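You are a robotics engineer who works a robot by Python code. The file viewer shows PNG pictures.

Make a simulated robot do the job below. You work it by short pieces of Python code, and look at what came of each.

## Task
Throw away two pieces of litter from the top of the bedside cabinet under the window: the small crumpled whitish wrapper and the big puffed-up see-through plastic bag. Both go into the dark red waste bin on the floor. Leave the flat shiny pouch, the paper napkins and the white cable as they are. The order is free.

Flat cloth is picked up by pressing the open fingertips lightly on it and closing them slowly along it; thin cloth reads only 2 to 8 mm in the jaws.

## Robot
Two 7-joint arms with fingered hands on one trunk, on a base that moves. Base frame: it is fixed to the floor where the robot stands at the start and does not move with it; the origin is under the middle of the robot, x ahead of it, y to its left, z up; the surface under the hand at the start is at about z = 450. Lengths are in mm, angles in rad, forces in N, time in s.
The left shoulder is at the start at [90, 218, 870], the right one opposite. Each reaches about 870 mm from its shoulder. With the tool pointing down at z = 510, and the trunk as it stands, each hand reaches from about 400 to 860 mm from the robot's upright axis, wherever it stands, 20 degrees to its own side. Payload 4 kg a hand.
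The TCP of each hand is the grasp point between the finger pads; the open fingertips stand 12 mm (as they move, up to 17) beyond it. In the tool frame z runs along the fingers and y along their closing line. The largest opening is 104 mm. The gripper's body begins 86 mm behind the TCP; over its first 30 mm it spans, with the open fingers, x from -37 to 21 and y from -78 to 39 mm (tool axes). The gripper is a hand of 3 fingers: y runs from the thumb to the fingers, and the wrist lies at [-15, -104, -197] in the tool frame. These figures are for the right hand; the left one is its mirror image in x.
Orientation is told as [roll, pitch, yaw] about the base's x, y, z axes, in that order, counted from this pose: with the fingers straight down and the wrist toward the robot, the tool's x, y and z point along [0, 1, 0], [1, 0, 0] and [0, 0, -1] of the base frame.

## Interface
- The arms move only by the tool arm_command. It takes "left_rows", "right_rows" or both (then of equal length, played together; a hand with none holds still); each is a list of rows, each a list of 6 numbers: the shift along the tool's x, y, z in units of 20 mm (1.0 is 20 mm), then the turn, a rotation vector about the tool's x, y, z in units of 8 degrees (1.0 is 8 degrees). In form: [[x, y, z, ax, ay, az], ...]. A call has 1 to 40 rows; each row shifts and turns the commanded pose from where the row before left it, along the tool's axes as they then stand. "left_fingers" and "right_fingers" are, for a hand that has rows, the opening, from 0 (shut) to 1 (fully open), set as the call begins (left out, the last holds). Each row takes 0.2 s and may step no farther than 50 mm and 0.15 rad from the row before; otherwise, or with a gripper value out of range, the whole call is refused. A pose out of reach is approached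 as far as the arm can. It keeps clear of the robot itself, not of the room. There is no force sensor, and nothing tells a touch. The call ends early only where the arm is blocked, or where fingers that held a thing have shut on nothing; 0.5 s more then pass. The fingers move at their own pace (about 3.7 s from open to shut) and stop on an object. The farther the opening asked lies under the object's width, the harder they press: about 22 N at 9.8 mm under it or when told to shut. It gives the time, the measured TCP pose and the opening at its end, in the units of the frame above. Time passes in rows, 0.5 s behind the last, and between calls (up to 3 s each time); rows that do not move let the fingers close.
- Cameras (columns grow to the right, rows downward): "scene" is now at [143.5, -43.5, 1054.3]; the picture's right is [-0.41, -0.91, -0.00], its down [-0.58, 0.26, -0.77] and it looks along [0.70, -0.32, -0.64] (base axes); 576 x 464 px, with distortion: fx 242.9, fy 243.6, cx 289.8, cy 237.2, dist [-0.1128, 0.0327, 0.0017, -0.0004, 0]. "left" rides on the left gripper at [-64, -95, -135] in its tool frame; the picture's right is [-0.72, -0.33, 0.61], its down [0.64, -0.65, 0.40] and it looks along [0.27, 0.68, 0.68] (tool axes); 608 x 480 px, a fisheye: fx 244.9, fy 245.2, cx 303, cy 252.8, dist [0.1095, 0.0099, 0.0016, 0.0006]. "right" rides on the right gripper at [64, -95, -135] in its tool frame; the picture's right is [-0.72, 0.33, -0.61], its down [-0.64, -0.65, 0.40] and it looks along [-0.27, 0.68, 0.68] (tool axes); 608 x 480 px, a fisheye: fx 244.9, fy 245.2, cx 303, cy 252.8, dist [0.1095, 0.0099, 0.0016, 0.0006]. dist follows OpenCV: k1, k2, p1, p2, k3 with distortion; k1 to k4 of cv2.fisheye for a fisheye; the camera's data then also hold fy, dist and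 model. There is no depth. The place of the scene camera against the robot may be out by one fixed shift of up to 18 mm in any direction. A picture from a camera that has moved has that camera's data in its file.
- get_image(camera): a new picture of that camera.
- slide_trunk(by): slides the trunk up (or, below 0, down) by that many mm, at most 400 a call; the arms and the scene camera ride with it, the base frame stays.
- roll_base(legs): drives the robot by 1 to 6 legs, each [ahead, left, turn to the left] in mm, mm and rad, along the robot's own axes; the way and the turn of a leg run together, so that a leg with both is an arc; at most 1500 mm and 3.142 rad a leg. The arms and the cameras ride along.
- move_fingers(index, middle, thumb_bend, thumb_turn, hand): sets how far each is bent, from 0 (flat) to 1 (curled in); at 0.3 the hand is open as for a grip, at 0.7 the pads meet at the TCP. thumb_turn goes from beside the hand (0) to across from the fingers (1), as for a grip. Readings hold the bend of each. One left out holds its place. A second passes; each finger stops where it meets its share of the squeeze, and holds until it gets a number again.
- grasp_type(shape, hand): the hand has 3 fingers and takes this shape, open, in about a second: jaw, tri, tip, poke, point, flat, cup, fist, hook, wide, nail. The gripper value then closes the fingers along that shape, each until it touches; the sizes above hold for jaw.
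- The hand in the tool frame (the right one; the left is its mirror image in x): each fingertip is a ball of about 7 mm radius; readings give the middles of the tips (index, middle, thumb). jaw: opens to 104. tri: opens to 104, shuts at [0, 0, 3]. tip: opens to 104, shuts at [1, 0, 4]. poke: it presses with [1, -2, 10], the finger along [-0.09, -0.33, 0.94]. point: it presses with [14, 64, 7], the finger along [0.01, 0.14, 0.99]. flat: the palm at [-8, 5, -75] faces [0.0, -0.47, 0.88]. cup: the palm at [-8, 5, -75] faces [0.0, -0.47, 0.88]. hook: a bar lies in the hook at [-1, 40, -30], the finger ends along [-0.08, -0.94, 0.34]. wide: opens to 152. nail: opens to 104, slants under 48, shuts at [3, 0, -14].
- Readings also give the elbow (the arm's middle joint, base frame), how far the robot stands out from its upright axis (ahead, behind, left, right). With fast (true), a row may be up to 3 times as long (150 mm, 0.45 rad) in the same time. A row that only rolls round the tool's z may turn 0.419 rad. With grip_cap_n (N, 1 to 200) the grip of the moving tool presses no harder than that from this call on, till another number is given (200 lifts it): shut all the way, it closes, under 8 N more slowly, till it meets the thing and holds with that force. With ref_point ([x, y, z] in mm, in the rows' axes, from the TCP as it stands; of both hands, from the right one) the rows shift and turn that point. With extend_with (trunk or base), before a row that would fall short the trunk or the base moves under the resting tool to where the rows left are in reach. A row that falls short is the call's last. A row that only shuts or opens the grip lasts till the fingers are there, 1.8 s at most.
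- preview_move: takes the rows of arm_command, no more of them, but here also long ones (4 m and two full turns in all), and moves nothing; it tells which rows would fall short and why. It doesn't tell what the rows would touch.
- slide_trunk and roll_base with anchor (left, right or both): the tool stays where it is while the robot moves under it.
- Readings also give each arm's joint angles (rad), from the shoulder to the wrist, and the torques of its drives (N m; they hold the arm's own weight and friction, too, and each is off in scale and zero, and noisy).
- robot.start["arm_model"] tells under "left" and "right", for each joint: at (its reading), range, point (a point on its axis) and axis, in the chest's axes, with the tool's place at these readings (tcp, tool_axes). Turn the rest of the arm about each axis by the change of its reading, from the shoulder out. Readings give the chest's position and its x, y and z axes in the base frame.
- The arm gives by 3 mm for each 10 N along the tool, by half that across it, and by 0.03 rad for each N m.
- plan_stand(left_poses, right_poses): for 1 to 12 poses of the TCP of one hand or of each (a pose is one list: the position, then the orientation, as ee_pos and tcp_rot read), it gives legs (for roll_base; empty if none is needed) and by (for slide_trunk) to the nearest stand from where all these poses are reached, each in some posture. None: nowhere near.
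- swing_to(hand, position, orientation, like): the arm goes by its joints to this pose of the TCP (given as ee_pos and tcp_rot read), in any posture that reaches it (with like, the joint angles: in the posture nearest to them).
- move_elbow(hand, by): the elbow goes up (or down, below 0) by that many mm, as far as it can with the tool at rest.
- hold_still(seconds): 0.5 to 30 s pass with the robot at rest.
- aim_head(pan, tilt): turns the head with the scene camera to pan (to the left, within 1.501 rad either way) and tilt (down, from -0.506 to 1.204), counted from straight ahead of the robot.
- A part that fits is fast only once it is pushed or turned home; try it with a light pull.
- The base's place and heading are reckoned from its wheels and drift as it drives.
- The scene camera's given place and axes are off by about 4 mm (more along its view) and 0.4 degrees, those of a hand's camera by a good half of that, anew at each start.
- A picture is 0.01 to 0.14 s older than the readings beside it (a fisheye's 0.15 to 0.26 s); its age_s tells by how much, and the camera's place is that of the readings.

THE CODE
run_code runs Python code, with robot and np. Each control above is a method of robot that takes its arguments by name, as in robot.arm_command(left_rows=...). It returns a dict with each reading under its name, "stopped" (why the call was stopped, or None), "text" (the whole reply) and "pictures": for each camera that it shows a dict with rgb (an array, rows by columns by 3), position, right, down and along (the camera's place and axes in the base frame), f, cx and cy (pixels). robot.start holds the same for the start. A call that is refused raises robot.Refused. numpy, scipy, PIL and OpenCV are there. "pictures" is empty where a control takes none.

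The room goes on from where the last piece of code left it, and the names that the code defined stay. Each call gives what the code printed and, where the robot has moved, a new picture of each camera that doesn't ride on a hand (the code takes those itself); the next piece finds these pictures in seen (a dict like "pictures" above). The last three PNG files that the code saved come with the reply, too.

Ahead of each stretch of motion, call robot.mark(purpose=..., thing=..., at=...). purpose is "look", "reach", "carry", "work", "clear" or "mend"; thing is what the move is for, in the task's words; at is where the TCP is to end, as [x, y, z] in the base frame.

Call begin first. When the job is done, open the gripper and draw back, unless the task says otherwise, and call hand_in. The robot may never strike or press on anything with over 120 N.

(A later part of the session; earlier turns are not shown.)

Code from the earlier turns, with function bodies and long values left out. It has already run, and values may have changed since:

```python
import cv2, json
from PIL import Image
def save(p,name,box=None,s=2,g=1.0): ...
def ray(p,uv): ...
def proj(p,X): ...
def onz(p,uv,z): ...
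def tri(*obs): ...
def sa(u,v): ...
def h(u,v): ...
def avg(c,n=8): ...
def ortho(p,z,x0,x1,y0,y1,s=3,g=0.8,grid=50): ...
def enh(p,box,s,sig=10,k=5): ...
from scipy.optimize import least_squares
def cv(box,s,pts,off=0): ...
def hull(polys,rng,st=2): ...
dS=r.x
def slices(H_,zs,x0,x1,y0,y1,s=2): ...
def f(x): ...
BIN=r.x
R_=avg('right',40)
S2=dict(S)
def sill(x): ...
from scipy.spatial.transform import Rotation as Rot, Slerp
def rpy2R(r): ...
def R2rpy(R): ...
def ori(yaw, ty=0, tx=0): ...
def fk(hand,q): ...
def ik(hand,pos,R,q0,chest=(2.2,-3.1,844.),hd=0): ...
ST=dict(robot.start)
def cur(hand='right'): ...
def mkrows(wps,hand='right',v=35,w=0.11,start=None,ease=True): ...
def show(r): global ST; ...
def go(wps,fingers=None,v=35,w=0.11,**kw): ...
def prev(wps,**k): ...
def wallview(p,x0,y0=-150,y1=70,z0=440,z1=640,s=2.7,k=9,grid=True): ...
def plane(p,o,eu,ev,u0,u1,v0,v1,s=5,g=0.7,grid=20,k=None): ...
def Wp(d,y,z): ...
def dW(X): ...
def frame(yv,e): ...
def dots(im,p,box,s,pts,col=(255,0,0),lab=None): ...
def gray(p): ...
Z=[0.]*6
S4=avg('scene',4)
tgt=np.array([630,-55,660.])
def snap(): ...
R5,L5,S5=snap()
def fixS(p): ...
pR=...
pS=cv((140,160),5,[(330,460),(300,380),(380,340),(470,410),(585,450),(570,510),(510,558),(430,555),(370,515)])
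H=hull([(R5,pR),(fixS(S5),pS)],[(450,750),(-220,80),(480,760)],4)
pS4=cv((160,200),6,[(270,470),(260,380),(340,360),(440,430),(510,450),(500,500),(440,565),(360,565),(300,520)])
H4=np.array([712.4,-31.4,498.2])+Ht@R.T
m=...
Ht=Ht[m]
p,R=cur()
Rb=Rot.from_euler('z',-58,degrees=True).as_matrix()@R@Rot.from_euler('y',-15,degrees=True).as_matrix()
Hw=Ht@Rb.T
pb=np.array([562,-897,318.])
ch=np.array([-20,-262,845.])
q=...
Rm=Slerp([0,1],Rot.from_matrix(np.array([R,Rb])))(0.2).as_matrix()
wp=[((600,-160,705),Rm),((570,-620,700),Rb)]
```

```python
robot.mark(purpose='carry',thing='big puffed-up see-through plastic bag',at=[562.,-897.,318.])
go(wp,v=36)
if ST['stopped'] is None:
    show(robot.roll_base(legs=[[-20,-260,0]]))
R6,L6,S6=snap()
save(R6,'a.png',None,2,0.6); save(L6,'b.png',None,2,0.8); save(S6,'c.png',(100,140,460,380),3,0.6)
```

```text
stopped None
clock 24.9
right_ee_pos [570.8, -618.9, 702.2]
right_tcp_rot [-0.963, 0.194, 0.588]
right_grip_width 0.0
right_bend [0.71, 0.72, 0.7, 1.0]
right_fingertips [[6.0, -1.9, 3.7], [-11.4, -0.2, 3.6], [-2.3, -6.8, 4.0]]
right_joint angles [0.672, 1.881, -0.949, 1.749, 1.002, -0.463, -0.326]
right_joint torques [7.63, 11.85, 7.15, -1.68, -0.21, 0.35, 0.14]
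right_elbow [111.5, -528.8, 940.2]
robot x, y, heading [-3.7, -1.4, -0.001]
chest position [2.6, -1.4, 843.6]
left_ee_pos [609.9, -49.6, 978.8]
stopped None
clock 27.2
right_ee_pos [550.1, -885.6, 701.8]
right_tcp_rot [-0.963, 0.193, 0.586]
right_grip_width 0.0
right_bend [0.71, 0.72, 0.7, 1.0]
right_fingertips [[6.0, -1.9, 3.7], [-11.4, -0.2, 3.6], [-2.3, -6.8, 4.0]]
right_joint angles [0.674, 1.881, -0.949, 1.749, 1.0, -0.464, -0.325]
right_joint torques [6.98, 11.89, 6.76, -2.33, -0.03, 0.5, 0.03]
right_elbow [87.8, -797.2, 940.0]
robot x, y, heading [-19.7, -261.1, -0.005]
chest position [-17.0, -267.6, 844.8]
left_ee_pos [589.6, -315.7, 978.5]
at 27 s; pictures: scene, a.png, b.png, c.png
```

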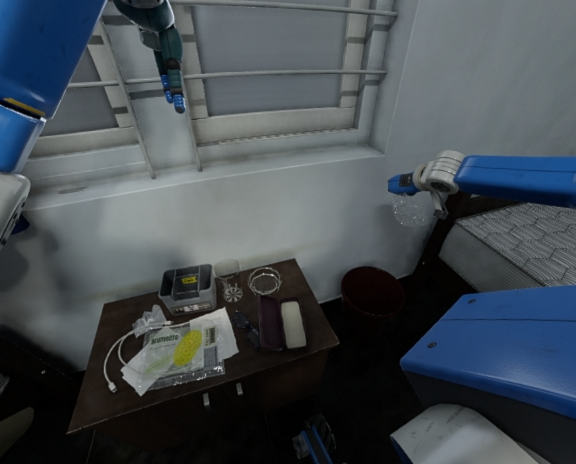

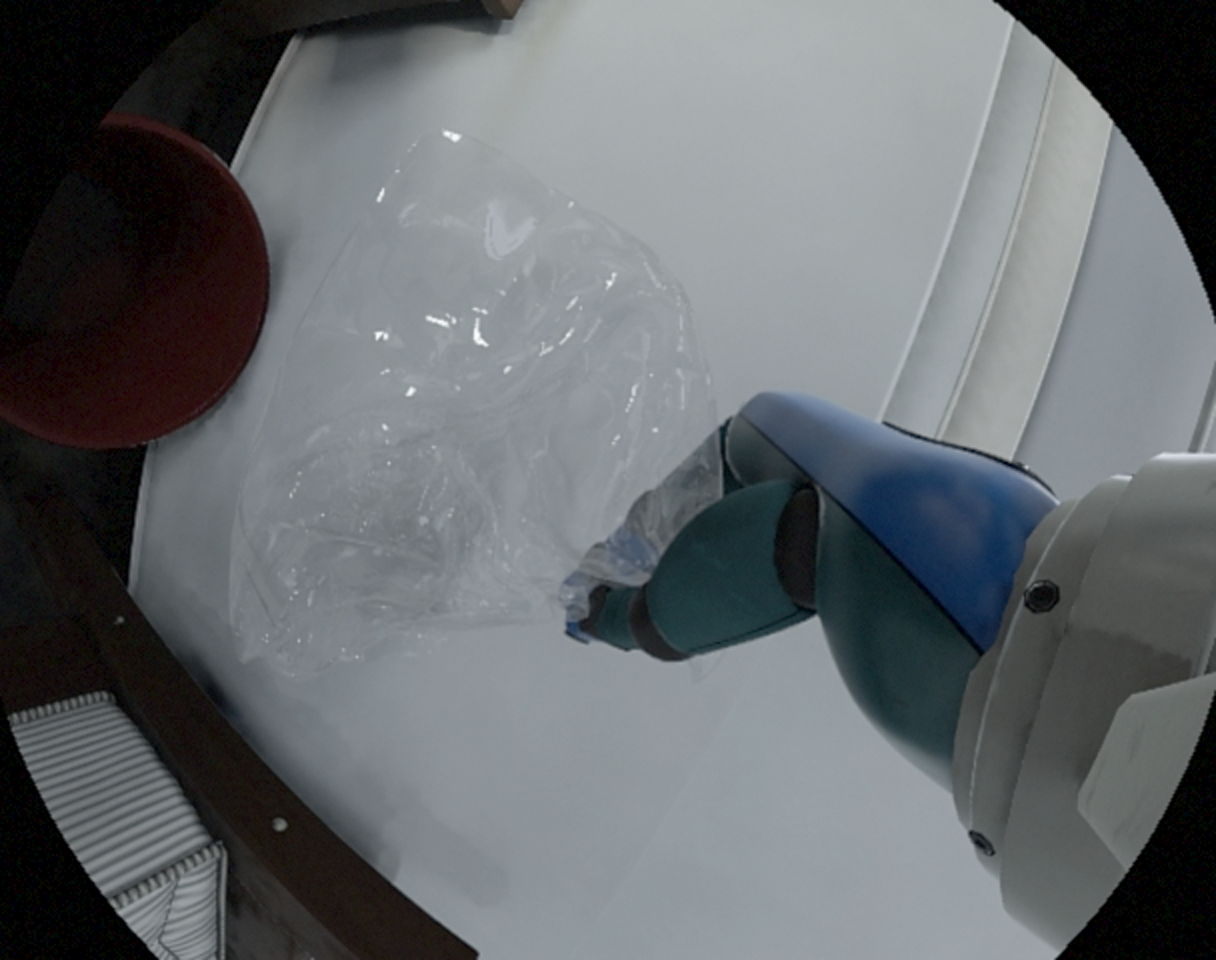

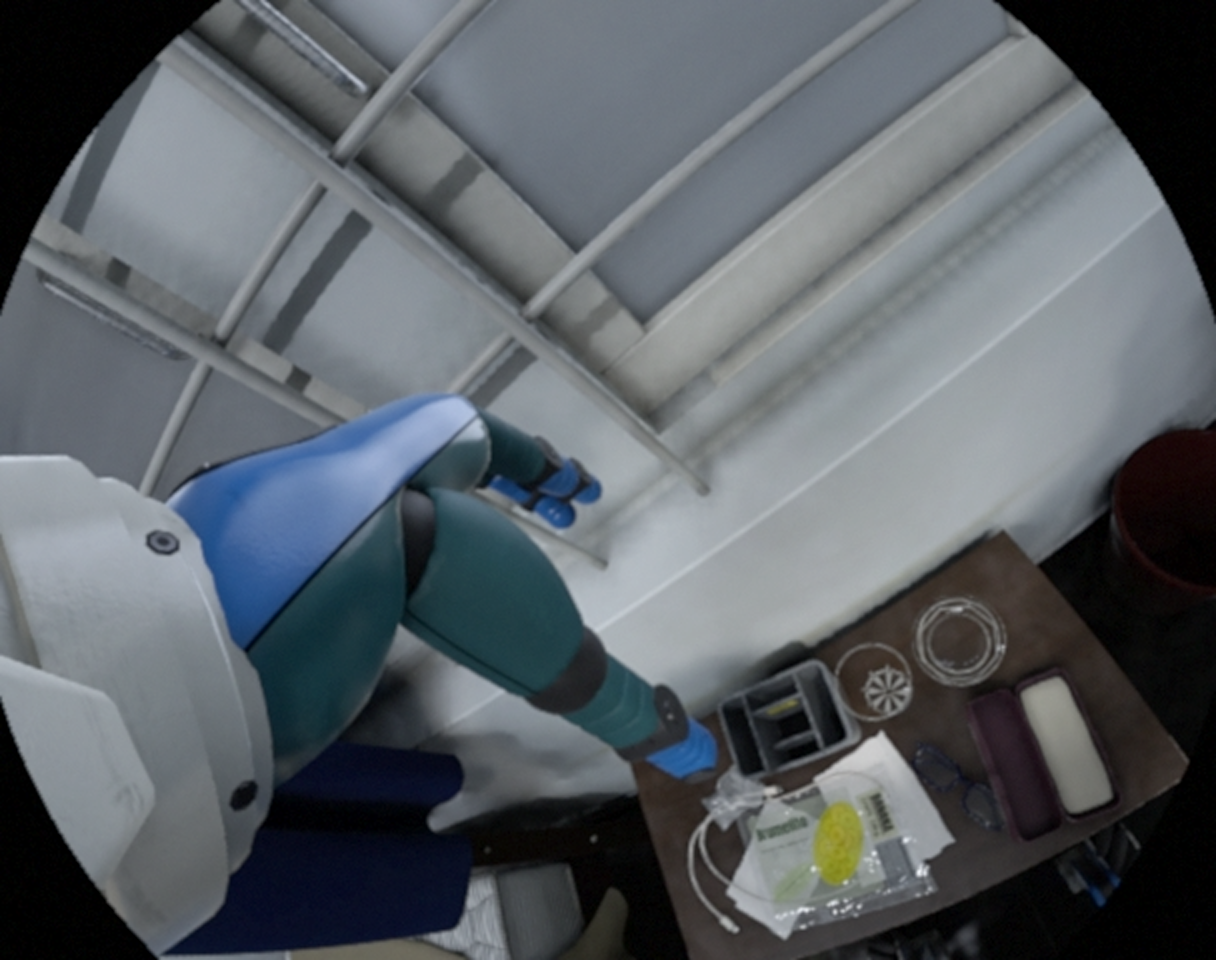

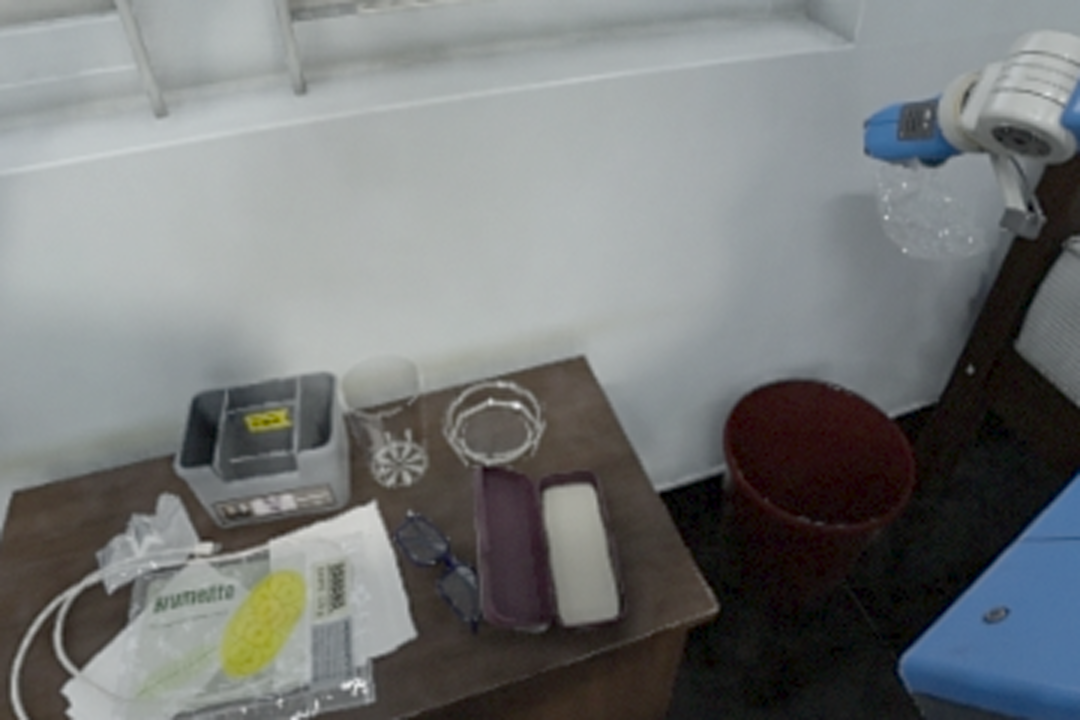

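```python
rs=cv((100,140),3,[(724,440),(735,405),(765,385),(800,379),(850,390),(890,420),(914,465),(905,505),(870,528),(820,531),(770,512),(735,475)])
rr=cv((0,0),2,[(110,112),(170,125),(225,165),(262,230),(268,300),(240,370),(185,425),(110,447),(40,437)])
def f(x): return np.array([np.linalg.norm(onz(p,uv,x[2])[:2]-x[:2])-x[3] for p,rim in ((fixS(S6),rs),(R6,rr)) for uv in rim])
r=least_squares(f,BIN); print(r.x,r.fun.round(1)); BIN2=r.x
print('corner',onz(L6,h(1003,531),452),onz(fixS(S6),cv((100,140),3,[(583,355)])[0],452))
pS=cv((100,140),3,[(878,165),(880,215),(900,252),(940,261),(980,252),(990,225),(960,185),(930,140)])
pR=cv((0,0),2,[(440,128),(500,155),(640,240),(695,310),(722,490),(660,570),(570,620),(430,635),(310,678),(240,660),(232,550),(290,350),(380,190)])
H=hull([(R6,pR),(fixS(S6),pS)],[(400,650),(-1000,-750),(560,760)],4); p,R=cur()
print((H-p).min(0),(H-p).max(0),(H-p).mean(0))
pb=np.r_[BIN2[:2]+[26,-20],315]
prev([(pb,Rb)])
```

```text
[ 532.79 -858.1   278.26  127.21] [-1.5 -0.7 -1.2  0.4  1.2 -2.5 -1.1  0.  -0.5  0.4  1.1 -1.3 -0.   1.1  0.7  0.5  0.9 -0.9  1.5  0.8  1. ]
corner [ 666.15 -572.96  452.  ] [ 665.54 -571.76  452.  ]
[-142.1 -114.4 -141.8] [ 97.9 105.6  34.2] [-16.14  -9.96 -59.15]
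every row is in reach
right fingertips at the last pose, as now bent (base frame): [[555.0, -879.0, 309.0], [565.0, -885.0, 322.0], [555.0, -885.0, 316.0]]
at 27 s; pictures: scene
```

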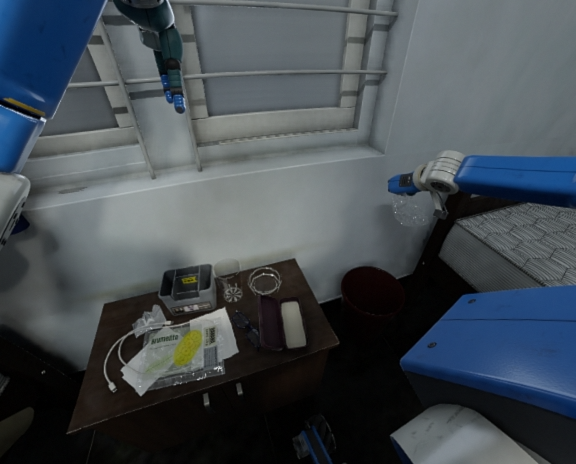

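```python
pb=np.array([560,-880,328.])
robot.mark(purpose='carry',thing='big puffed-up see-through plastic bag',at=[float(x) for x in pb])
go([(pb,Rb)],v=34)
R7,L7,S7=snap()
save(R7,'a.png',None,2,0.6); save(S7,'c.png',(300,220,460,360),6,0.6)
```

```text
stopped None
clock 30.7
right_ee_pos [559.2, -879.4, 329.1]
right_tcp_rot [-0.956, 0.187, 0.597]
right_grip_width 0.0
right_bend [0.71, 0.72, 0.7, 1.0]
right_fingertips [[6.0, -1.9, 3.7], [-11.4, -0.2, 3.6], [-2.3, -6.8, 4.0]]
right_joint angles [0.278, 0.941, -0.656, 0.955, -0.192, -0.15, 0.161]
right_joint torques [9.49, 12.92, 4.15, 1.91, 0.0, 0.12, 0.04]
right_elbow [150.1, -730.7, 658.9]
robot x, y, heading [-19.7, -260.8, -0.005]
chest position [-16.8, -265.9, 844.4]
left_ee_pos [590.5, -314.1, 978.9]
at 31 s; pictures: scene, a.png, c.png
```

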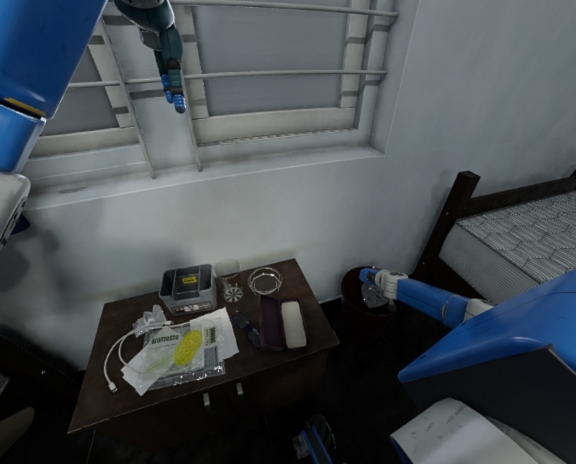

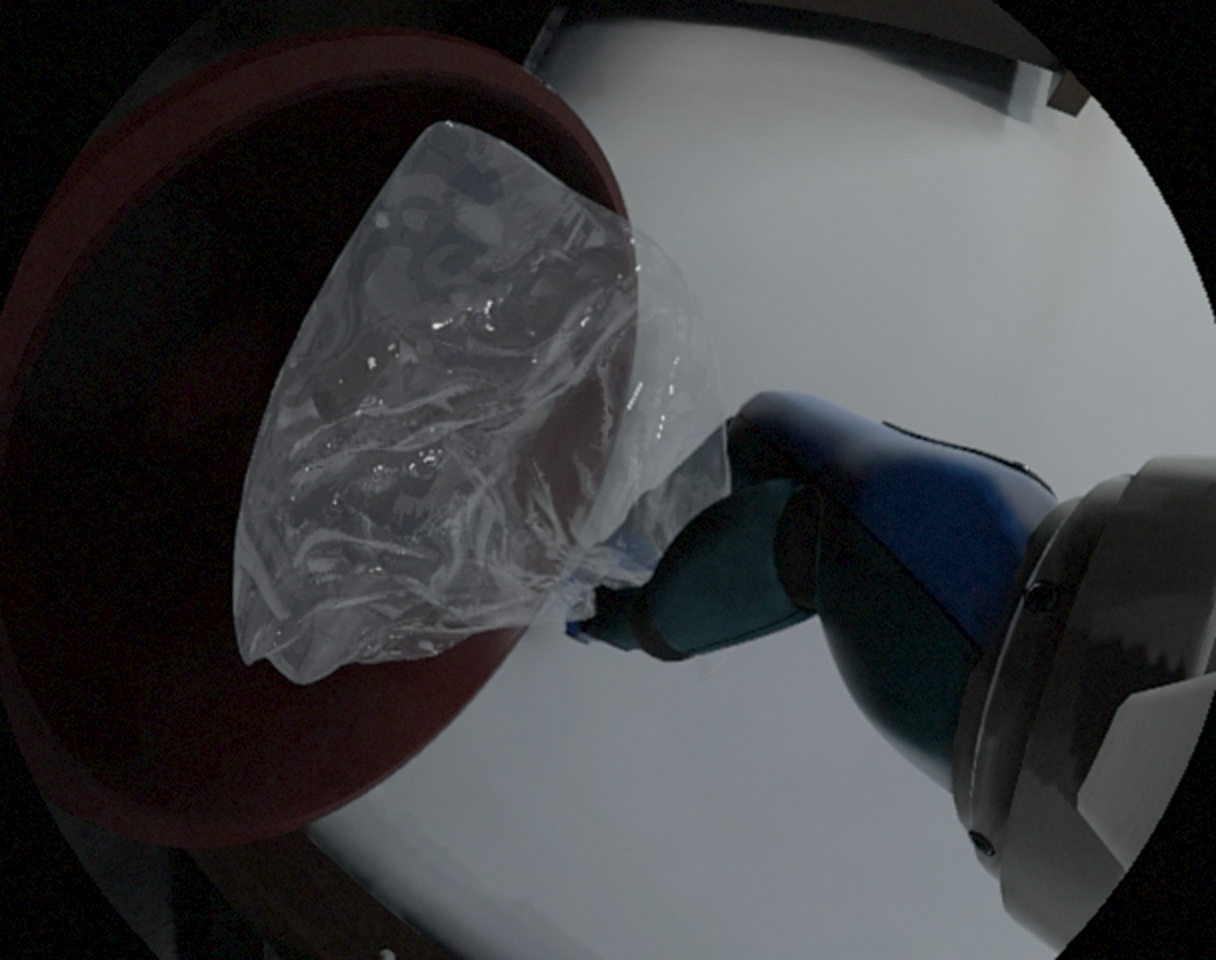

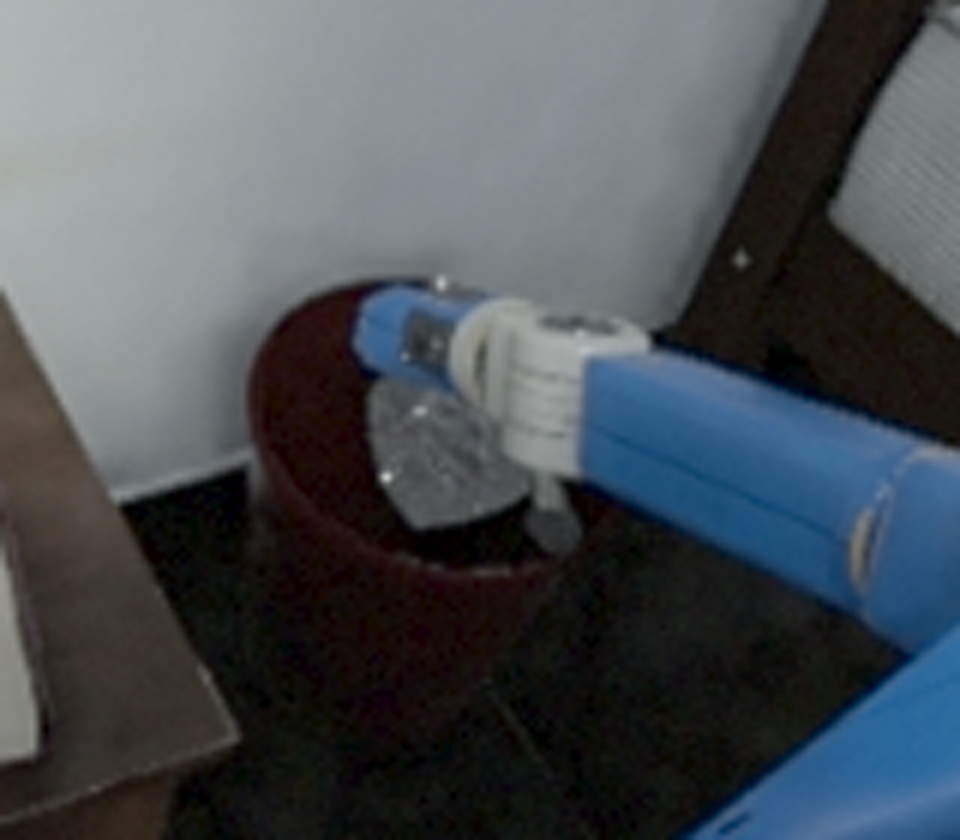

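```python
robot.mark(purpose='clear',thing='big puffed-up see-through plastic bag',at=[float(x) for x in pb])
show(robot.arm_command(right_rows=[Z],right_fingers=0.8))
R8,L8,S8=snap()
save(R8,'a.png',None,2,0.6); save(S8,'c.png',(300,220,460,360),6,0.6)
```

```text
stopped None
clock 31.9
right_ee_pos [559.2, -879.5, 329.3]
right_tcp_rot [-0.956, 0.185, 0.597]
right_grip_width 122.2
right_bend [0.26, 0.25, 0.0, 1.0]
right_fingertips [[6.1, 66.6, -1.7], [-11.1, 68.0, -1.6], [0.4, -67.8, -2.7]]
right_joint angles [0.278, 0.941, -0.656, 0.955, -0.192, -0.15, 0.161]
right_joint torques [8.89, 12.21, 4.79, 1.23, 0.03, 0.15, 0.1]
right_elbow [150.1, -730.7, 658.9]
robot x, y, heading [-19.7, -260.8, -0.005]
chest position [-16.8, -265.9, 844.4]
left_ee_pos [590.5, -314.1, 978.9]
at 32 s; pictures: scene, a.png, c.png
```

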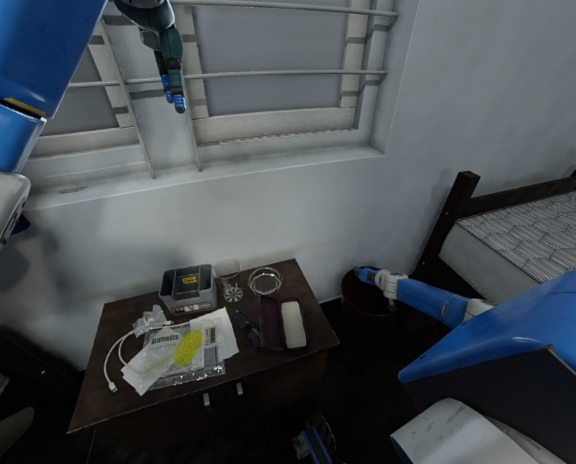

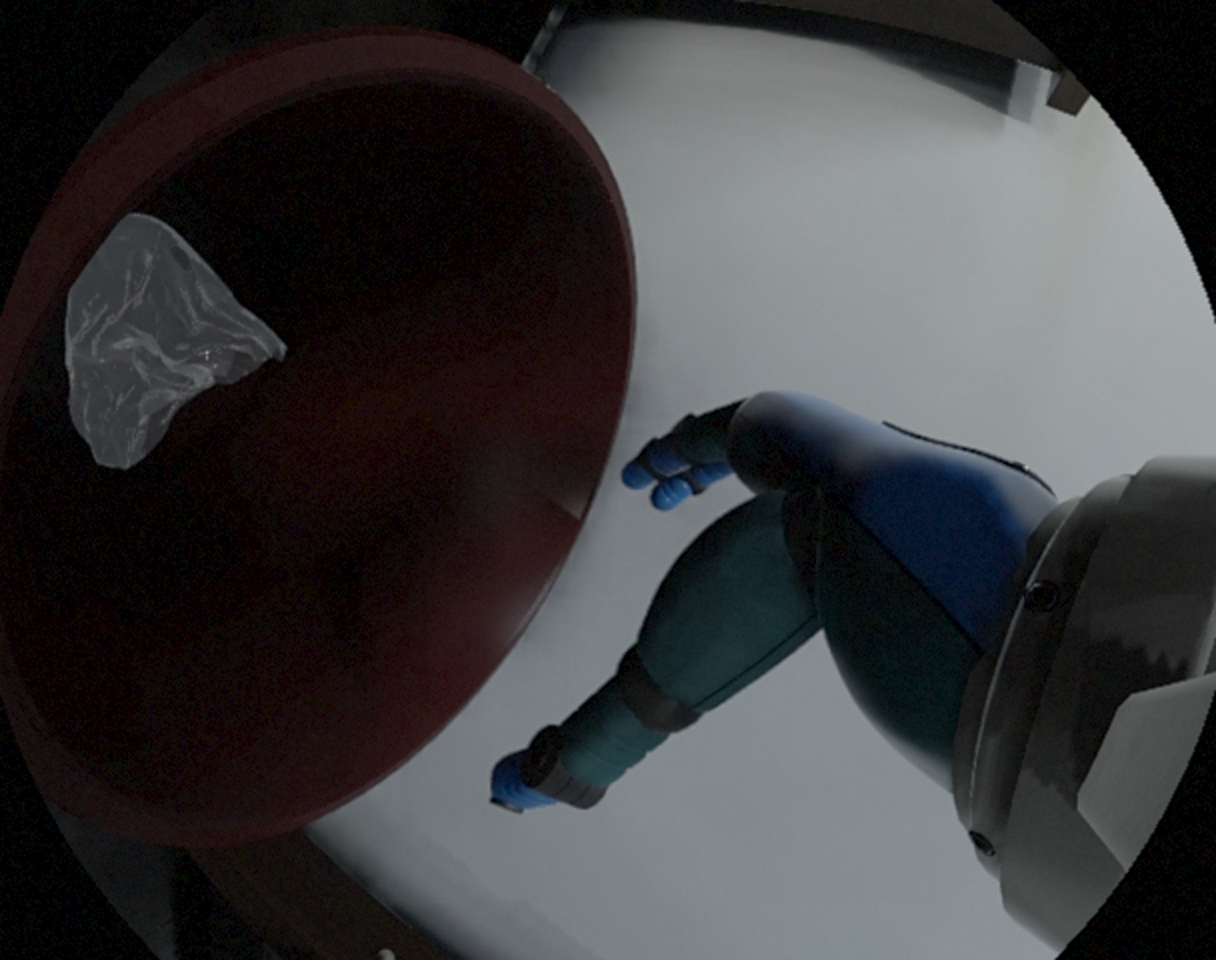

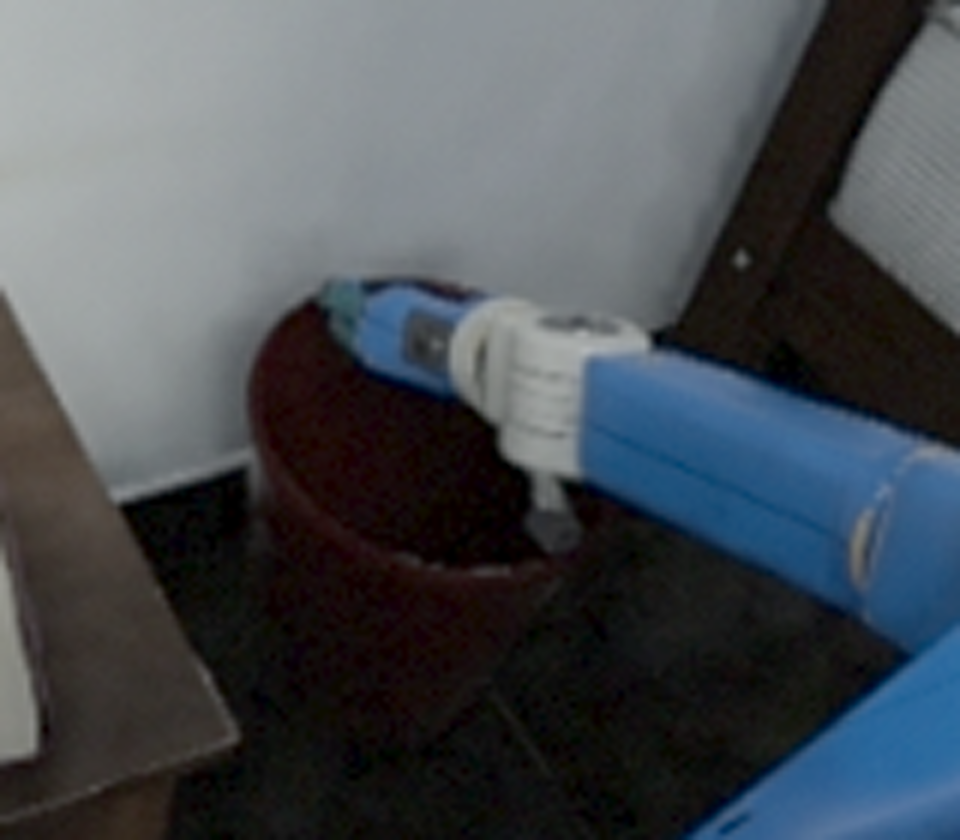

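```python
S9=fixS(avg('scene',6)); L9=avg('left',12)
Image.fromarray(np.vstack([np.hstack([ortho(p,453,500,700,-200,0,3,0.8,20) for p in pp]) for pp in ((L9,S9),(R5,fixS(S5)))])).save('a.png')
save(R5,'b.png',(30,170,160,300),8,0.8)
save(S9,'c.png',(115,290,185,355),14,0.8)
```

```text
scene std 0.6618675515342495
left std 3.194910082242974
at 32 s; pictures: a.png, b.png, c.png
```

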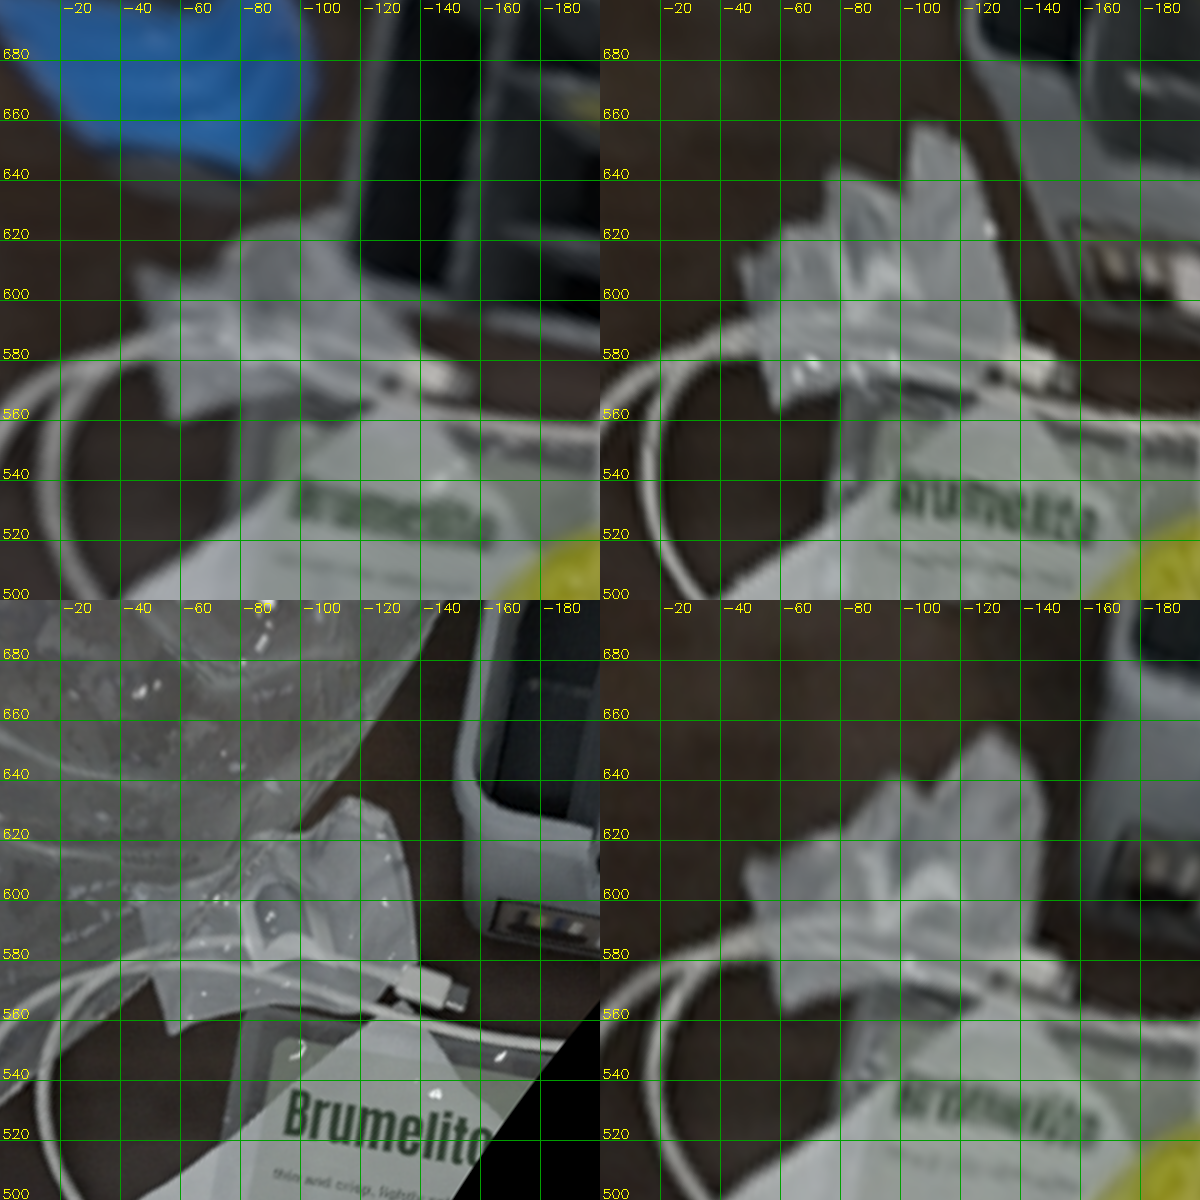

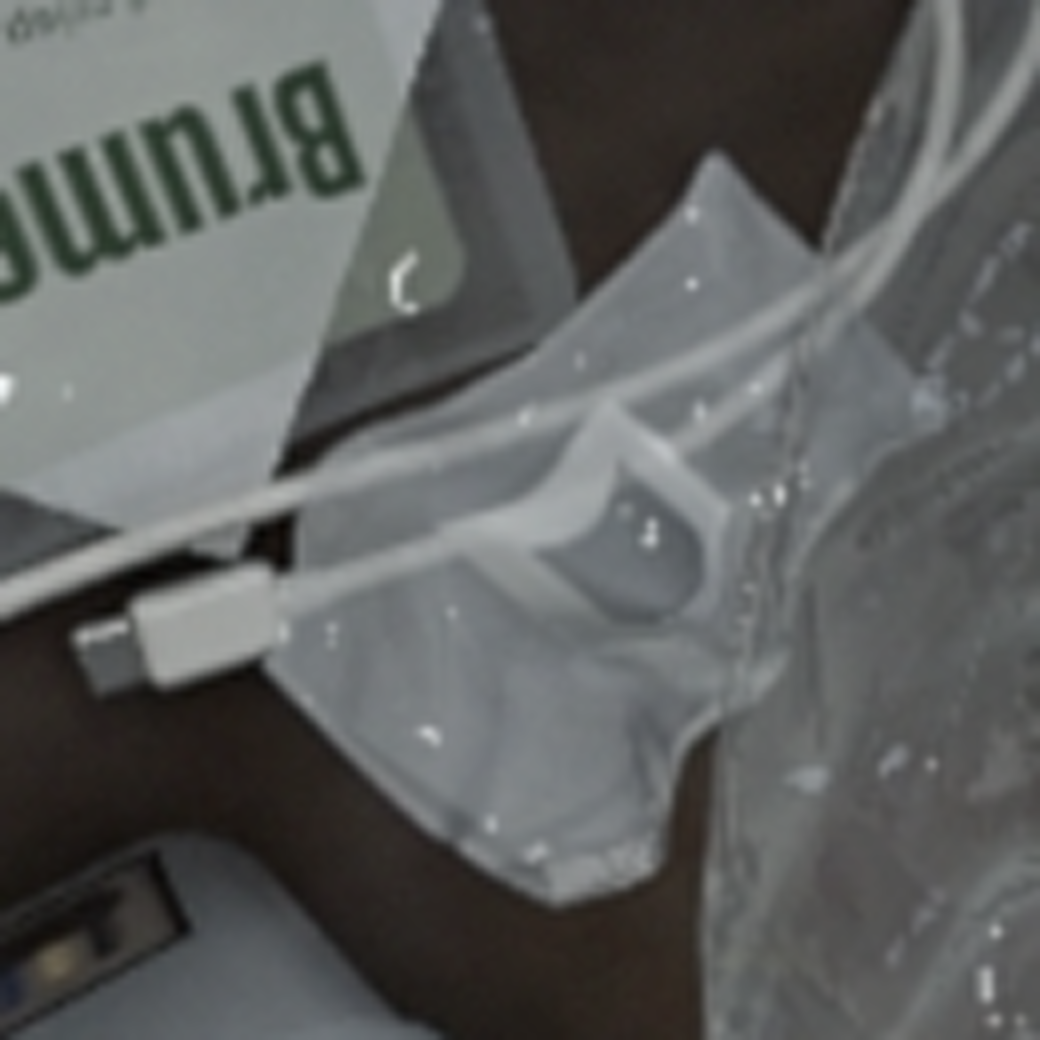

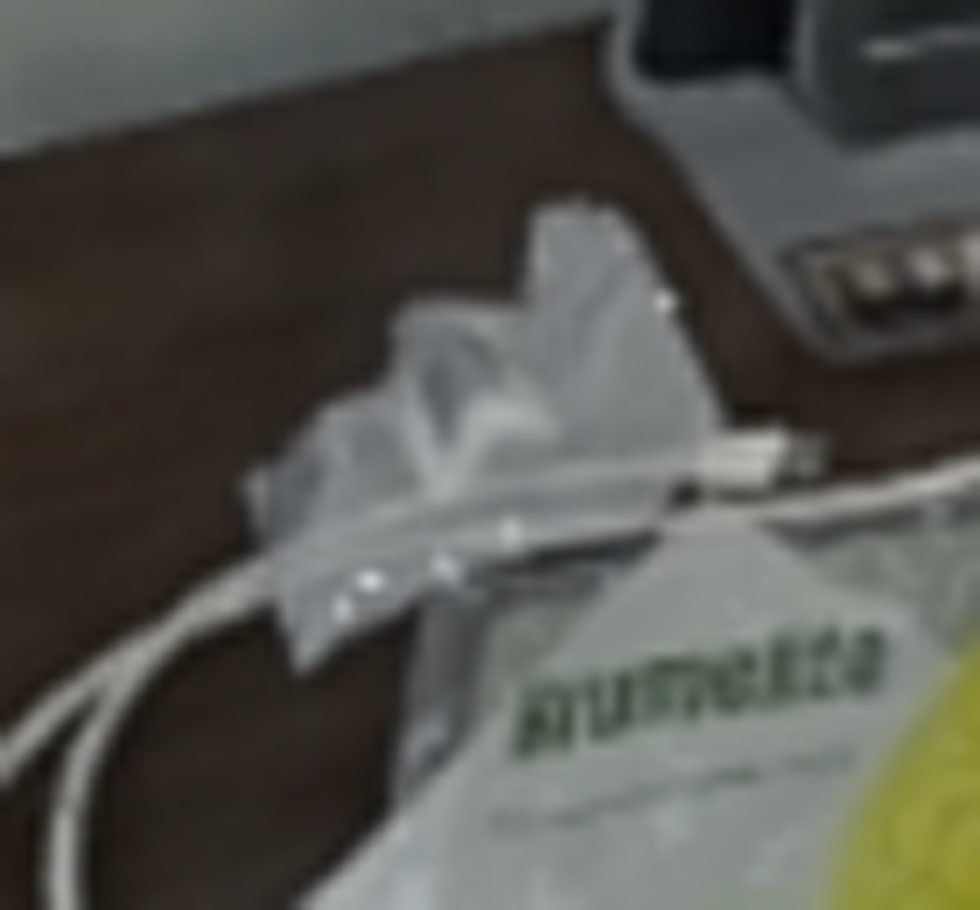

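```python
Rw=ori(12); p,R=cur()
sl=Slerp([0,1],Rot.from_matrix(np.array([R,Rw])))
prew=np.array([596,-91,555.])
wp=[((535,-830,560),sl(0.15).as_matrix()),((510,-560,650),sl(0.55).as_matrix()),((560,-140,635),Rw),(prew,Rw)]
rows,poses=mkrows(wp,v=38); print(len(rows),max(np.linalg.norm(r[:3])*20 for r in rows))
q=np.array(ST['right_joint angles'])
for p,R in poses[::2]+[(np.array([597,-91,476.]),Rw)]:
    q,e,pts=ik('right',p,R,q,np.array(ST['chest position']))
    print(p.round(),'fing',(p+R@[-5,72,0]).round(),dW(p+R@[-5,72,0]).round(),'cam',(p+R@[64,-95,-135]).round(),'elb',pts[3].round(),round(e,1),q[3].round(2))
print(robot.preview_move(right_rows=rows+[[0,0,4,0,0,0]])['text'])
```

```text
30 44.78030272725921
[ 558. -879.  343.] fing [ 619. -842.  334.] 47.0 cam [ 402. -807.  387.] elb [ 149. -741.  671.] 0.0 1.01
[ 551. -873.  420.] fing [ 613. -836.  412.] 54.0 cam [ 397. -800.  468.] elb [ 133. -783.  743.] 0.0 1.34
[ 544. -857.  498.] fing [ 606. -821.  491.] 62.0 cam [ 392. -783.  550.] elb [ 121. -802.  813.] 0.0 1.59
[ 536. -834.  553.] fing [ 599. -799.  547.] 71.0 cam [ 386. -759.  611.] elb [ 112. -805.  860.] 0.0 1.76
[ 528. -795.  589.] fing [ 593. -762.  585.] 80.0 cam [ 383. -720.  656.] elb [ 107. -804.  886.] 0.0 1.89
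[ 520. -724.  620.] fing [ 585. -694.  617.] 93.0 cam [ 380. -649.  698.] elb [ 112. -803.  890.] 0.0 2.05
[ 513. -640.  642.] fing [ 580. -613.  640.] 106.0 cam [ 378. -567.  730.] elb [ 140. -800.  862.] 0.0 2.19
[ 510. -560.  650.] fing [ 578. -535.  650.] 114.0 cam [ 381. -490.  749.] elb [ 190. -783.  835.] 0.0 2.25
[ 512. -483.  650.] fing [ 581. -461.  650.] 118.0 cam [ 387. -416.  756.] elb [ 249. -752.  839.] 0.0 2.25
[ 518. -400.  649.] fing [ 587. -380.  649.] 118.0 cam [ 397. -337.  762.] elb [ 310. -700.  868.] 0.0 2.18
[ 526. -317.  646.] fing [ 596. -300.  647.] 116.0 cam [ 409. -259.  766.] elb [ 354. -633.  896.] 0.0 2.05
[ 537. -240.  643.] fing [ 608. -226.  644.] 111.0 cam [ 425. -187.  769.] elb [ 379. -567.  908.] 0.0 1.87
[ 551. -174.  639.] fing [ 622. -162.  639.] 102.0 cam [ 442. -127.  770.] elb [ 390. -512.  903.] 0.0 1.68
[ 567. -125.  625.] fing [ 638. -115.  625.] 90.0 cam [460. -82. 760.] elb [ 393. -468.  886.] 0.0 1.49
[591. -95. 566.] fing [663. -85. 566.] 68.0 cam [485. -53. 701.] elb [ 387. -427.  837.] 0.0 1.23
[597. -91. 476.] fing [668. -81. 476.] 63.0 cam [491. -48. 611.] elb [ 370. -406.  770.] 0.0 1.03
every row is in reach
right fingertips at the last pose, as now bent (base frame): [[663.0, -71.0, 472.0], [668.0, -88.0, 471.0], [532.0, -105.0, 474.0]]
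at 32 s; pictures: scene
```

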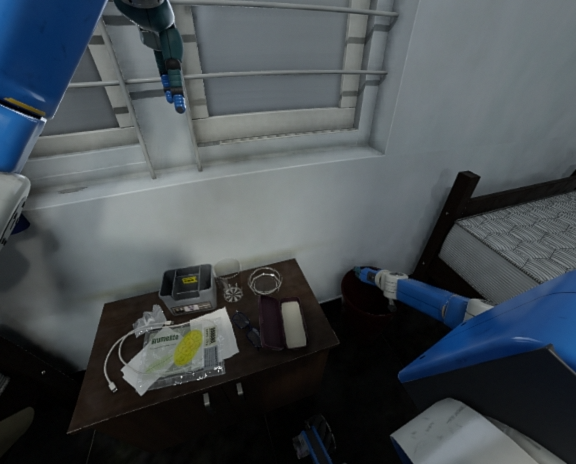

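```python
robot.mark(purpose='reach',thing='small crumpled whitish wrapper',at=[597.,-91.,476.])
go(wp,fingers=0.56,v=38)
R10=avg('right',3); S10=fixS(robot.get_image(camera='scene')['pictures']['scene'])
save(R10,'a.png',None,2,0.7)
Image.fromarray(ortho(R10,453,500,700,-200,0,4,0.7,20)).save('b.png')
save(S10,'c.png',(80,220,240,380),6,0.8)
```

```text
stopped None
clock 39.4
right_ee_pos [600.8, -90.1, 550.8]
right_tcp_rot [-0.003, 0.002, 0.205]
right_grip_width 84.5
right_bend [0.37, 0.37, 0.38, 0.98]
right_fingertips [[6.3, 50.5, 3.6], [-11.7, 50.3, 4.7], [0.0, -50.1, 2.8]]
right_joint angles [1.216, 0.058, -1.054, 1.14, 0.529, -1.302, 1.052]
right_joint torques [15.76, 1.56, 5.0, 3.25, -0.42, 0.33, 0.17]
right_elbow [360.9, -414.5, 738.6]
robot x, y, heading [-19.7, -260.8, -0.005]
chest position [-17.9, -263.4, 844.1]
left_ee_pos [589.4, -314.3, 979.7]
right std 2.354678654965201
at 39 s; pictures: scene, a.png, b.png, c.png
```

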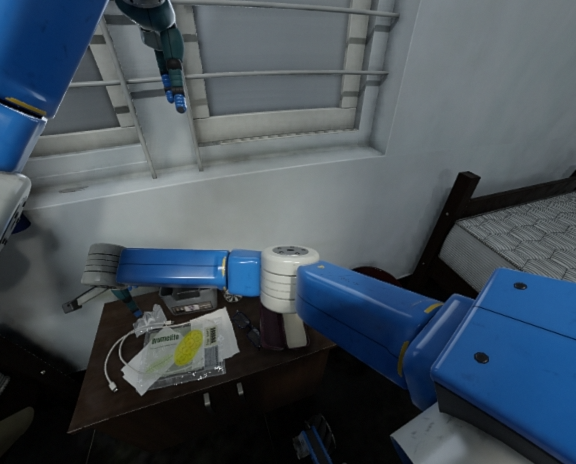

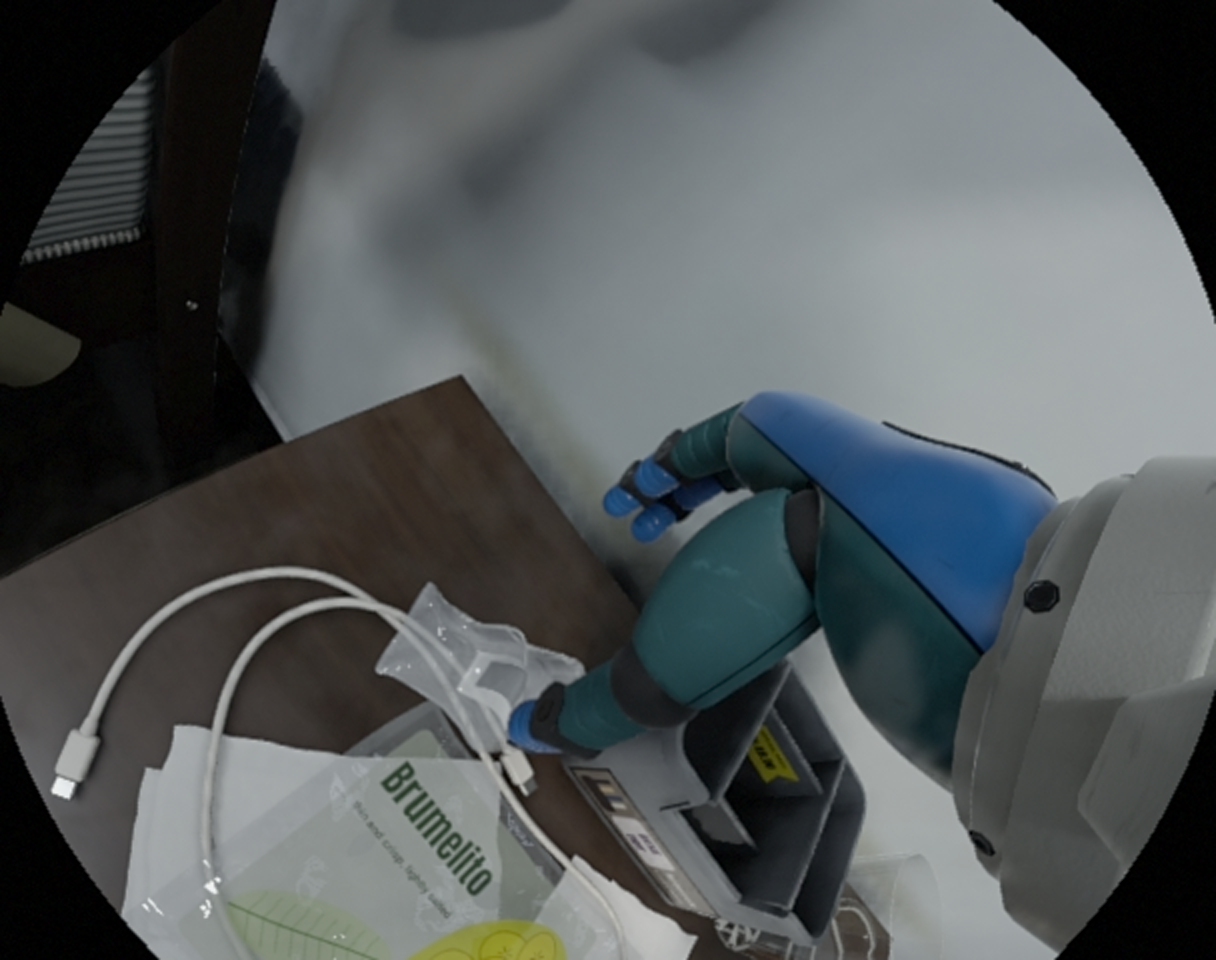

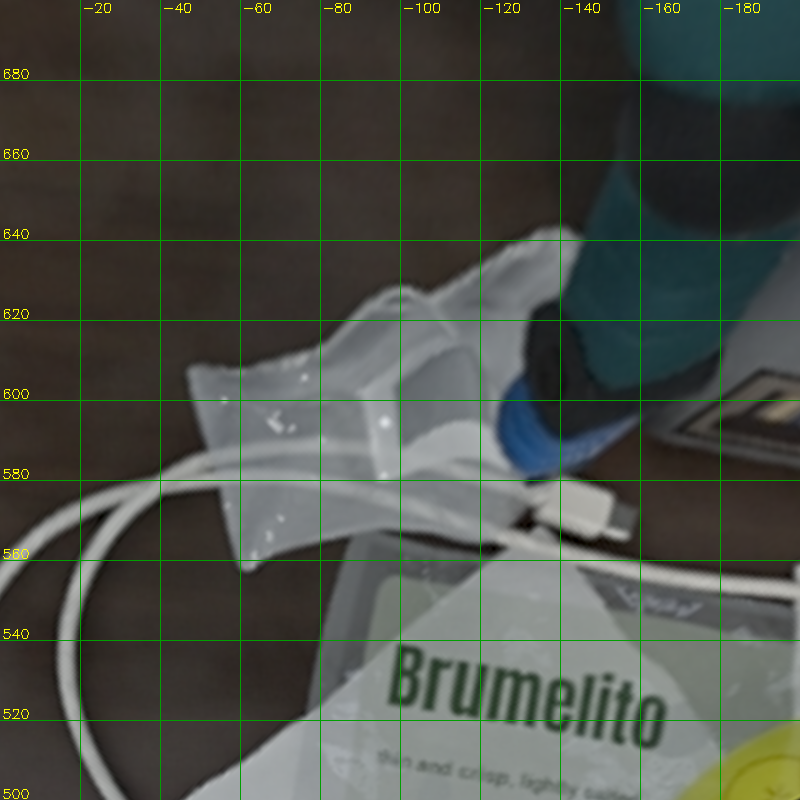

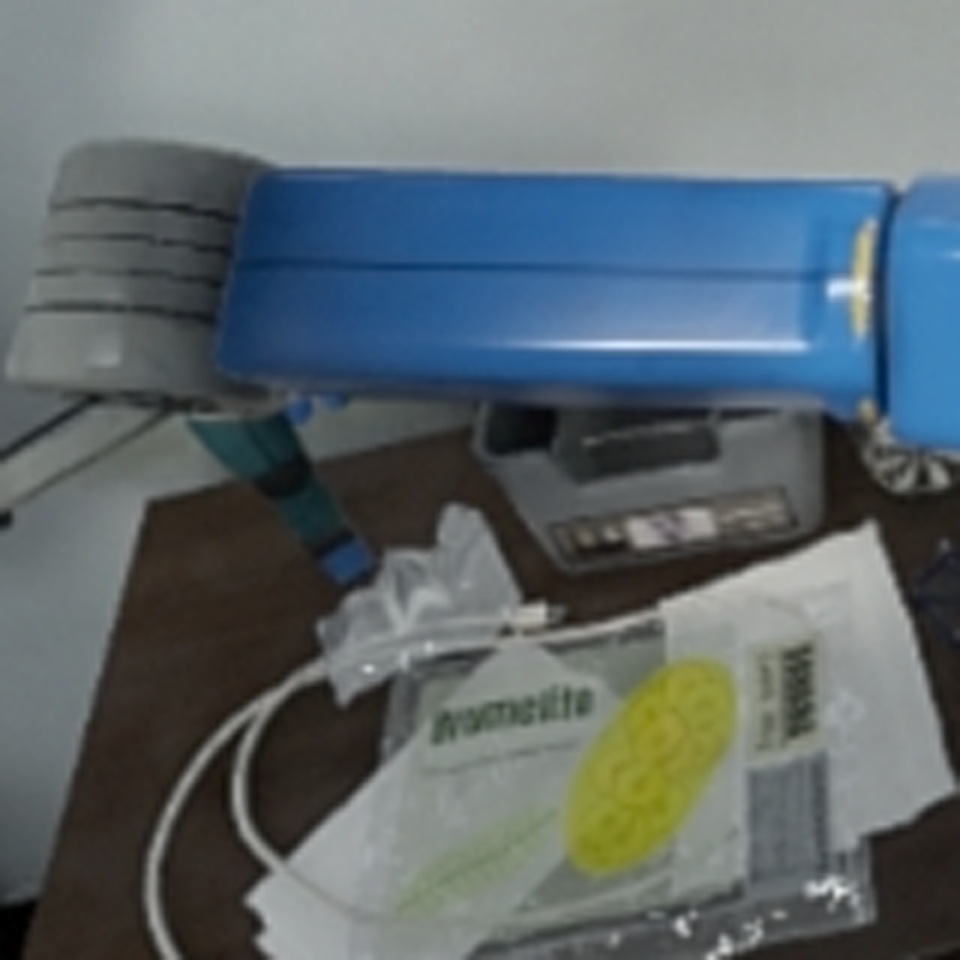

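```python
pw=np.array([598,-94,472.])
robot.mark(purpose='reach',thing='small crumpled whitish wrapper',at=[float(x) for x in pw])
go([(pw,Rw)],v=16)
R11=robot.get_image(camera='right')['pictures']['right']; save(R11,'a.png',(100,160,450,460),3,0.7)
if ST['stopped'] is None and np.linalg.norm(cur()[0]-pw)<4:
    show(robot.arm_command(right_rows=[Z],right_fingers=0.0,grip_cap_n=8))
R12,L12,S12=snap()
save(R12,'b.png',(100,160,450,460),3,0.7); save(S12,'c.png',(80,240,240,400),6,0.8)
```

```text
stopped None
clock 41.1
right_ee_pos [596.5, -95.9, 470.9]
right_tcp_rot [-0.004, 0.004, 0.214]
right_grip_width 84.5
right_bend [0.37, 0.37, 0.38, 0.98]
right_fingertips [[6.3, 50.5, 3.6], [-11.7, 50.3, 4.7], [0.0, -50.1, 2.8]]
right_joint angles [1.122, 0.021, -1.14, 1.042, 0.463, -1.157, 1.082]
right_joint torques [15.3, 0.35, 4.59, 3.82, -0.45, 0.42, 0.16]
right_elbow [344.6, -411.5, 707.0]
robot x, y, heading [-19.7, -260.8, -0.005]
chest position [-16.7, -264.2, 843.2]
left_ee_pos [589.4, -314.4, 979.7]
stopped None
clock 45.3
right_ee_pos [595.9, -95.3, 471.7]
right_tcp_rot [-0.004, 0.004, 0.214]
right_grip_width 0.0
right_bend [0.71, 0.72, 0.7, 1.0]
right_fingertips [[7.7, -1.6, 2.6], [-11.8, -2.1, 4.7], [-1.1, -11.7, 3.9]]
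right_joint angles [1.122, 0.021, -1.14, 1.042, 0.463, -1.159, 1.082]
right_joint torques [15.49, 0.11, 4.66, 3.49, -0.25, 0.29, 0.11]
right_elbow [344.6, -411.5, 707.0]
robot x, y, heading [-19.7, -260.8, -0.005]
chest position [-16.8, -264.2, 843.2]
left_ee_pos [589.3, -314.3, 979.7]
at 45 s; pictures: scene, a.png, b.png, c.png
```

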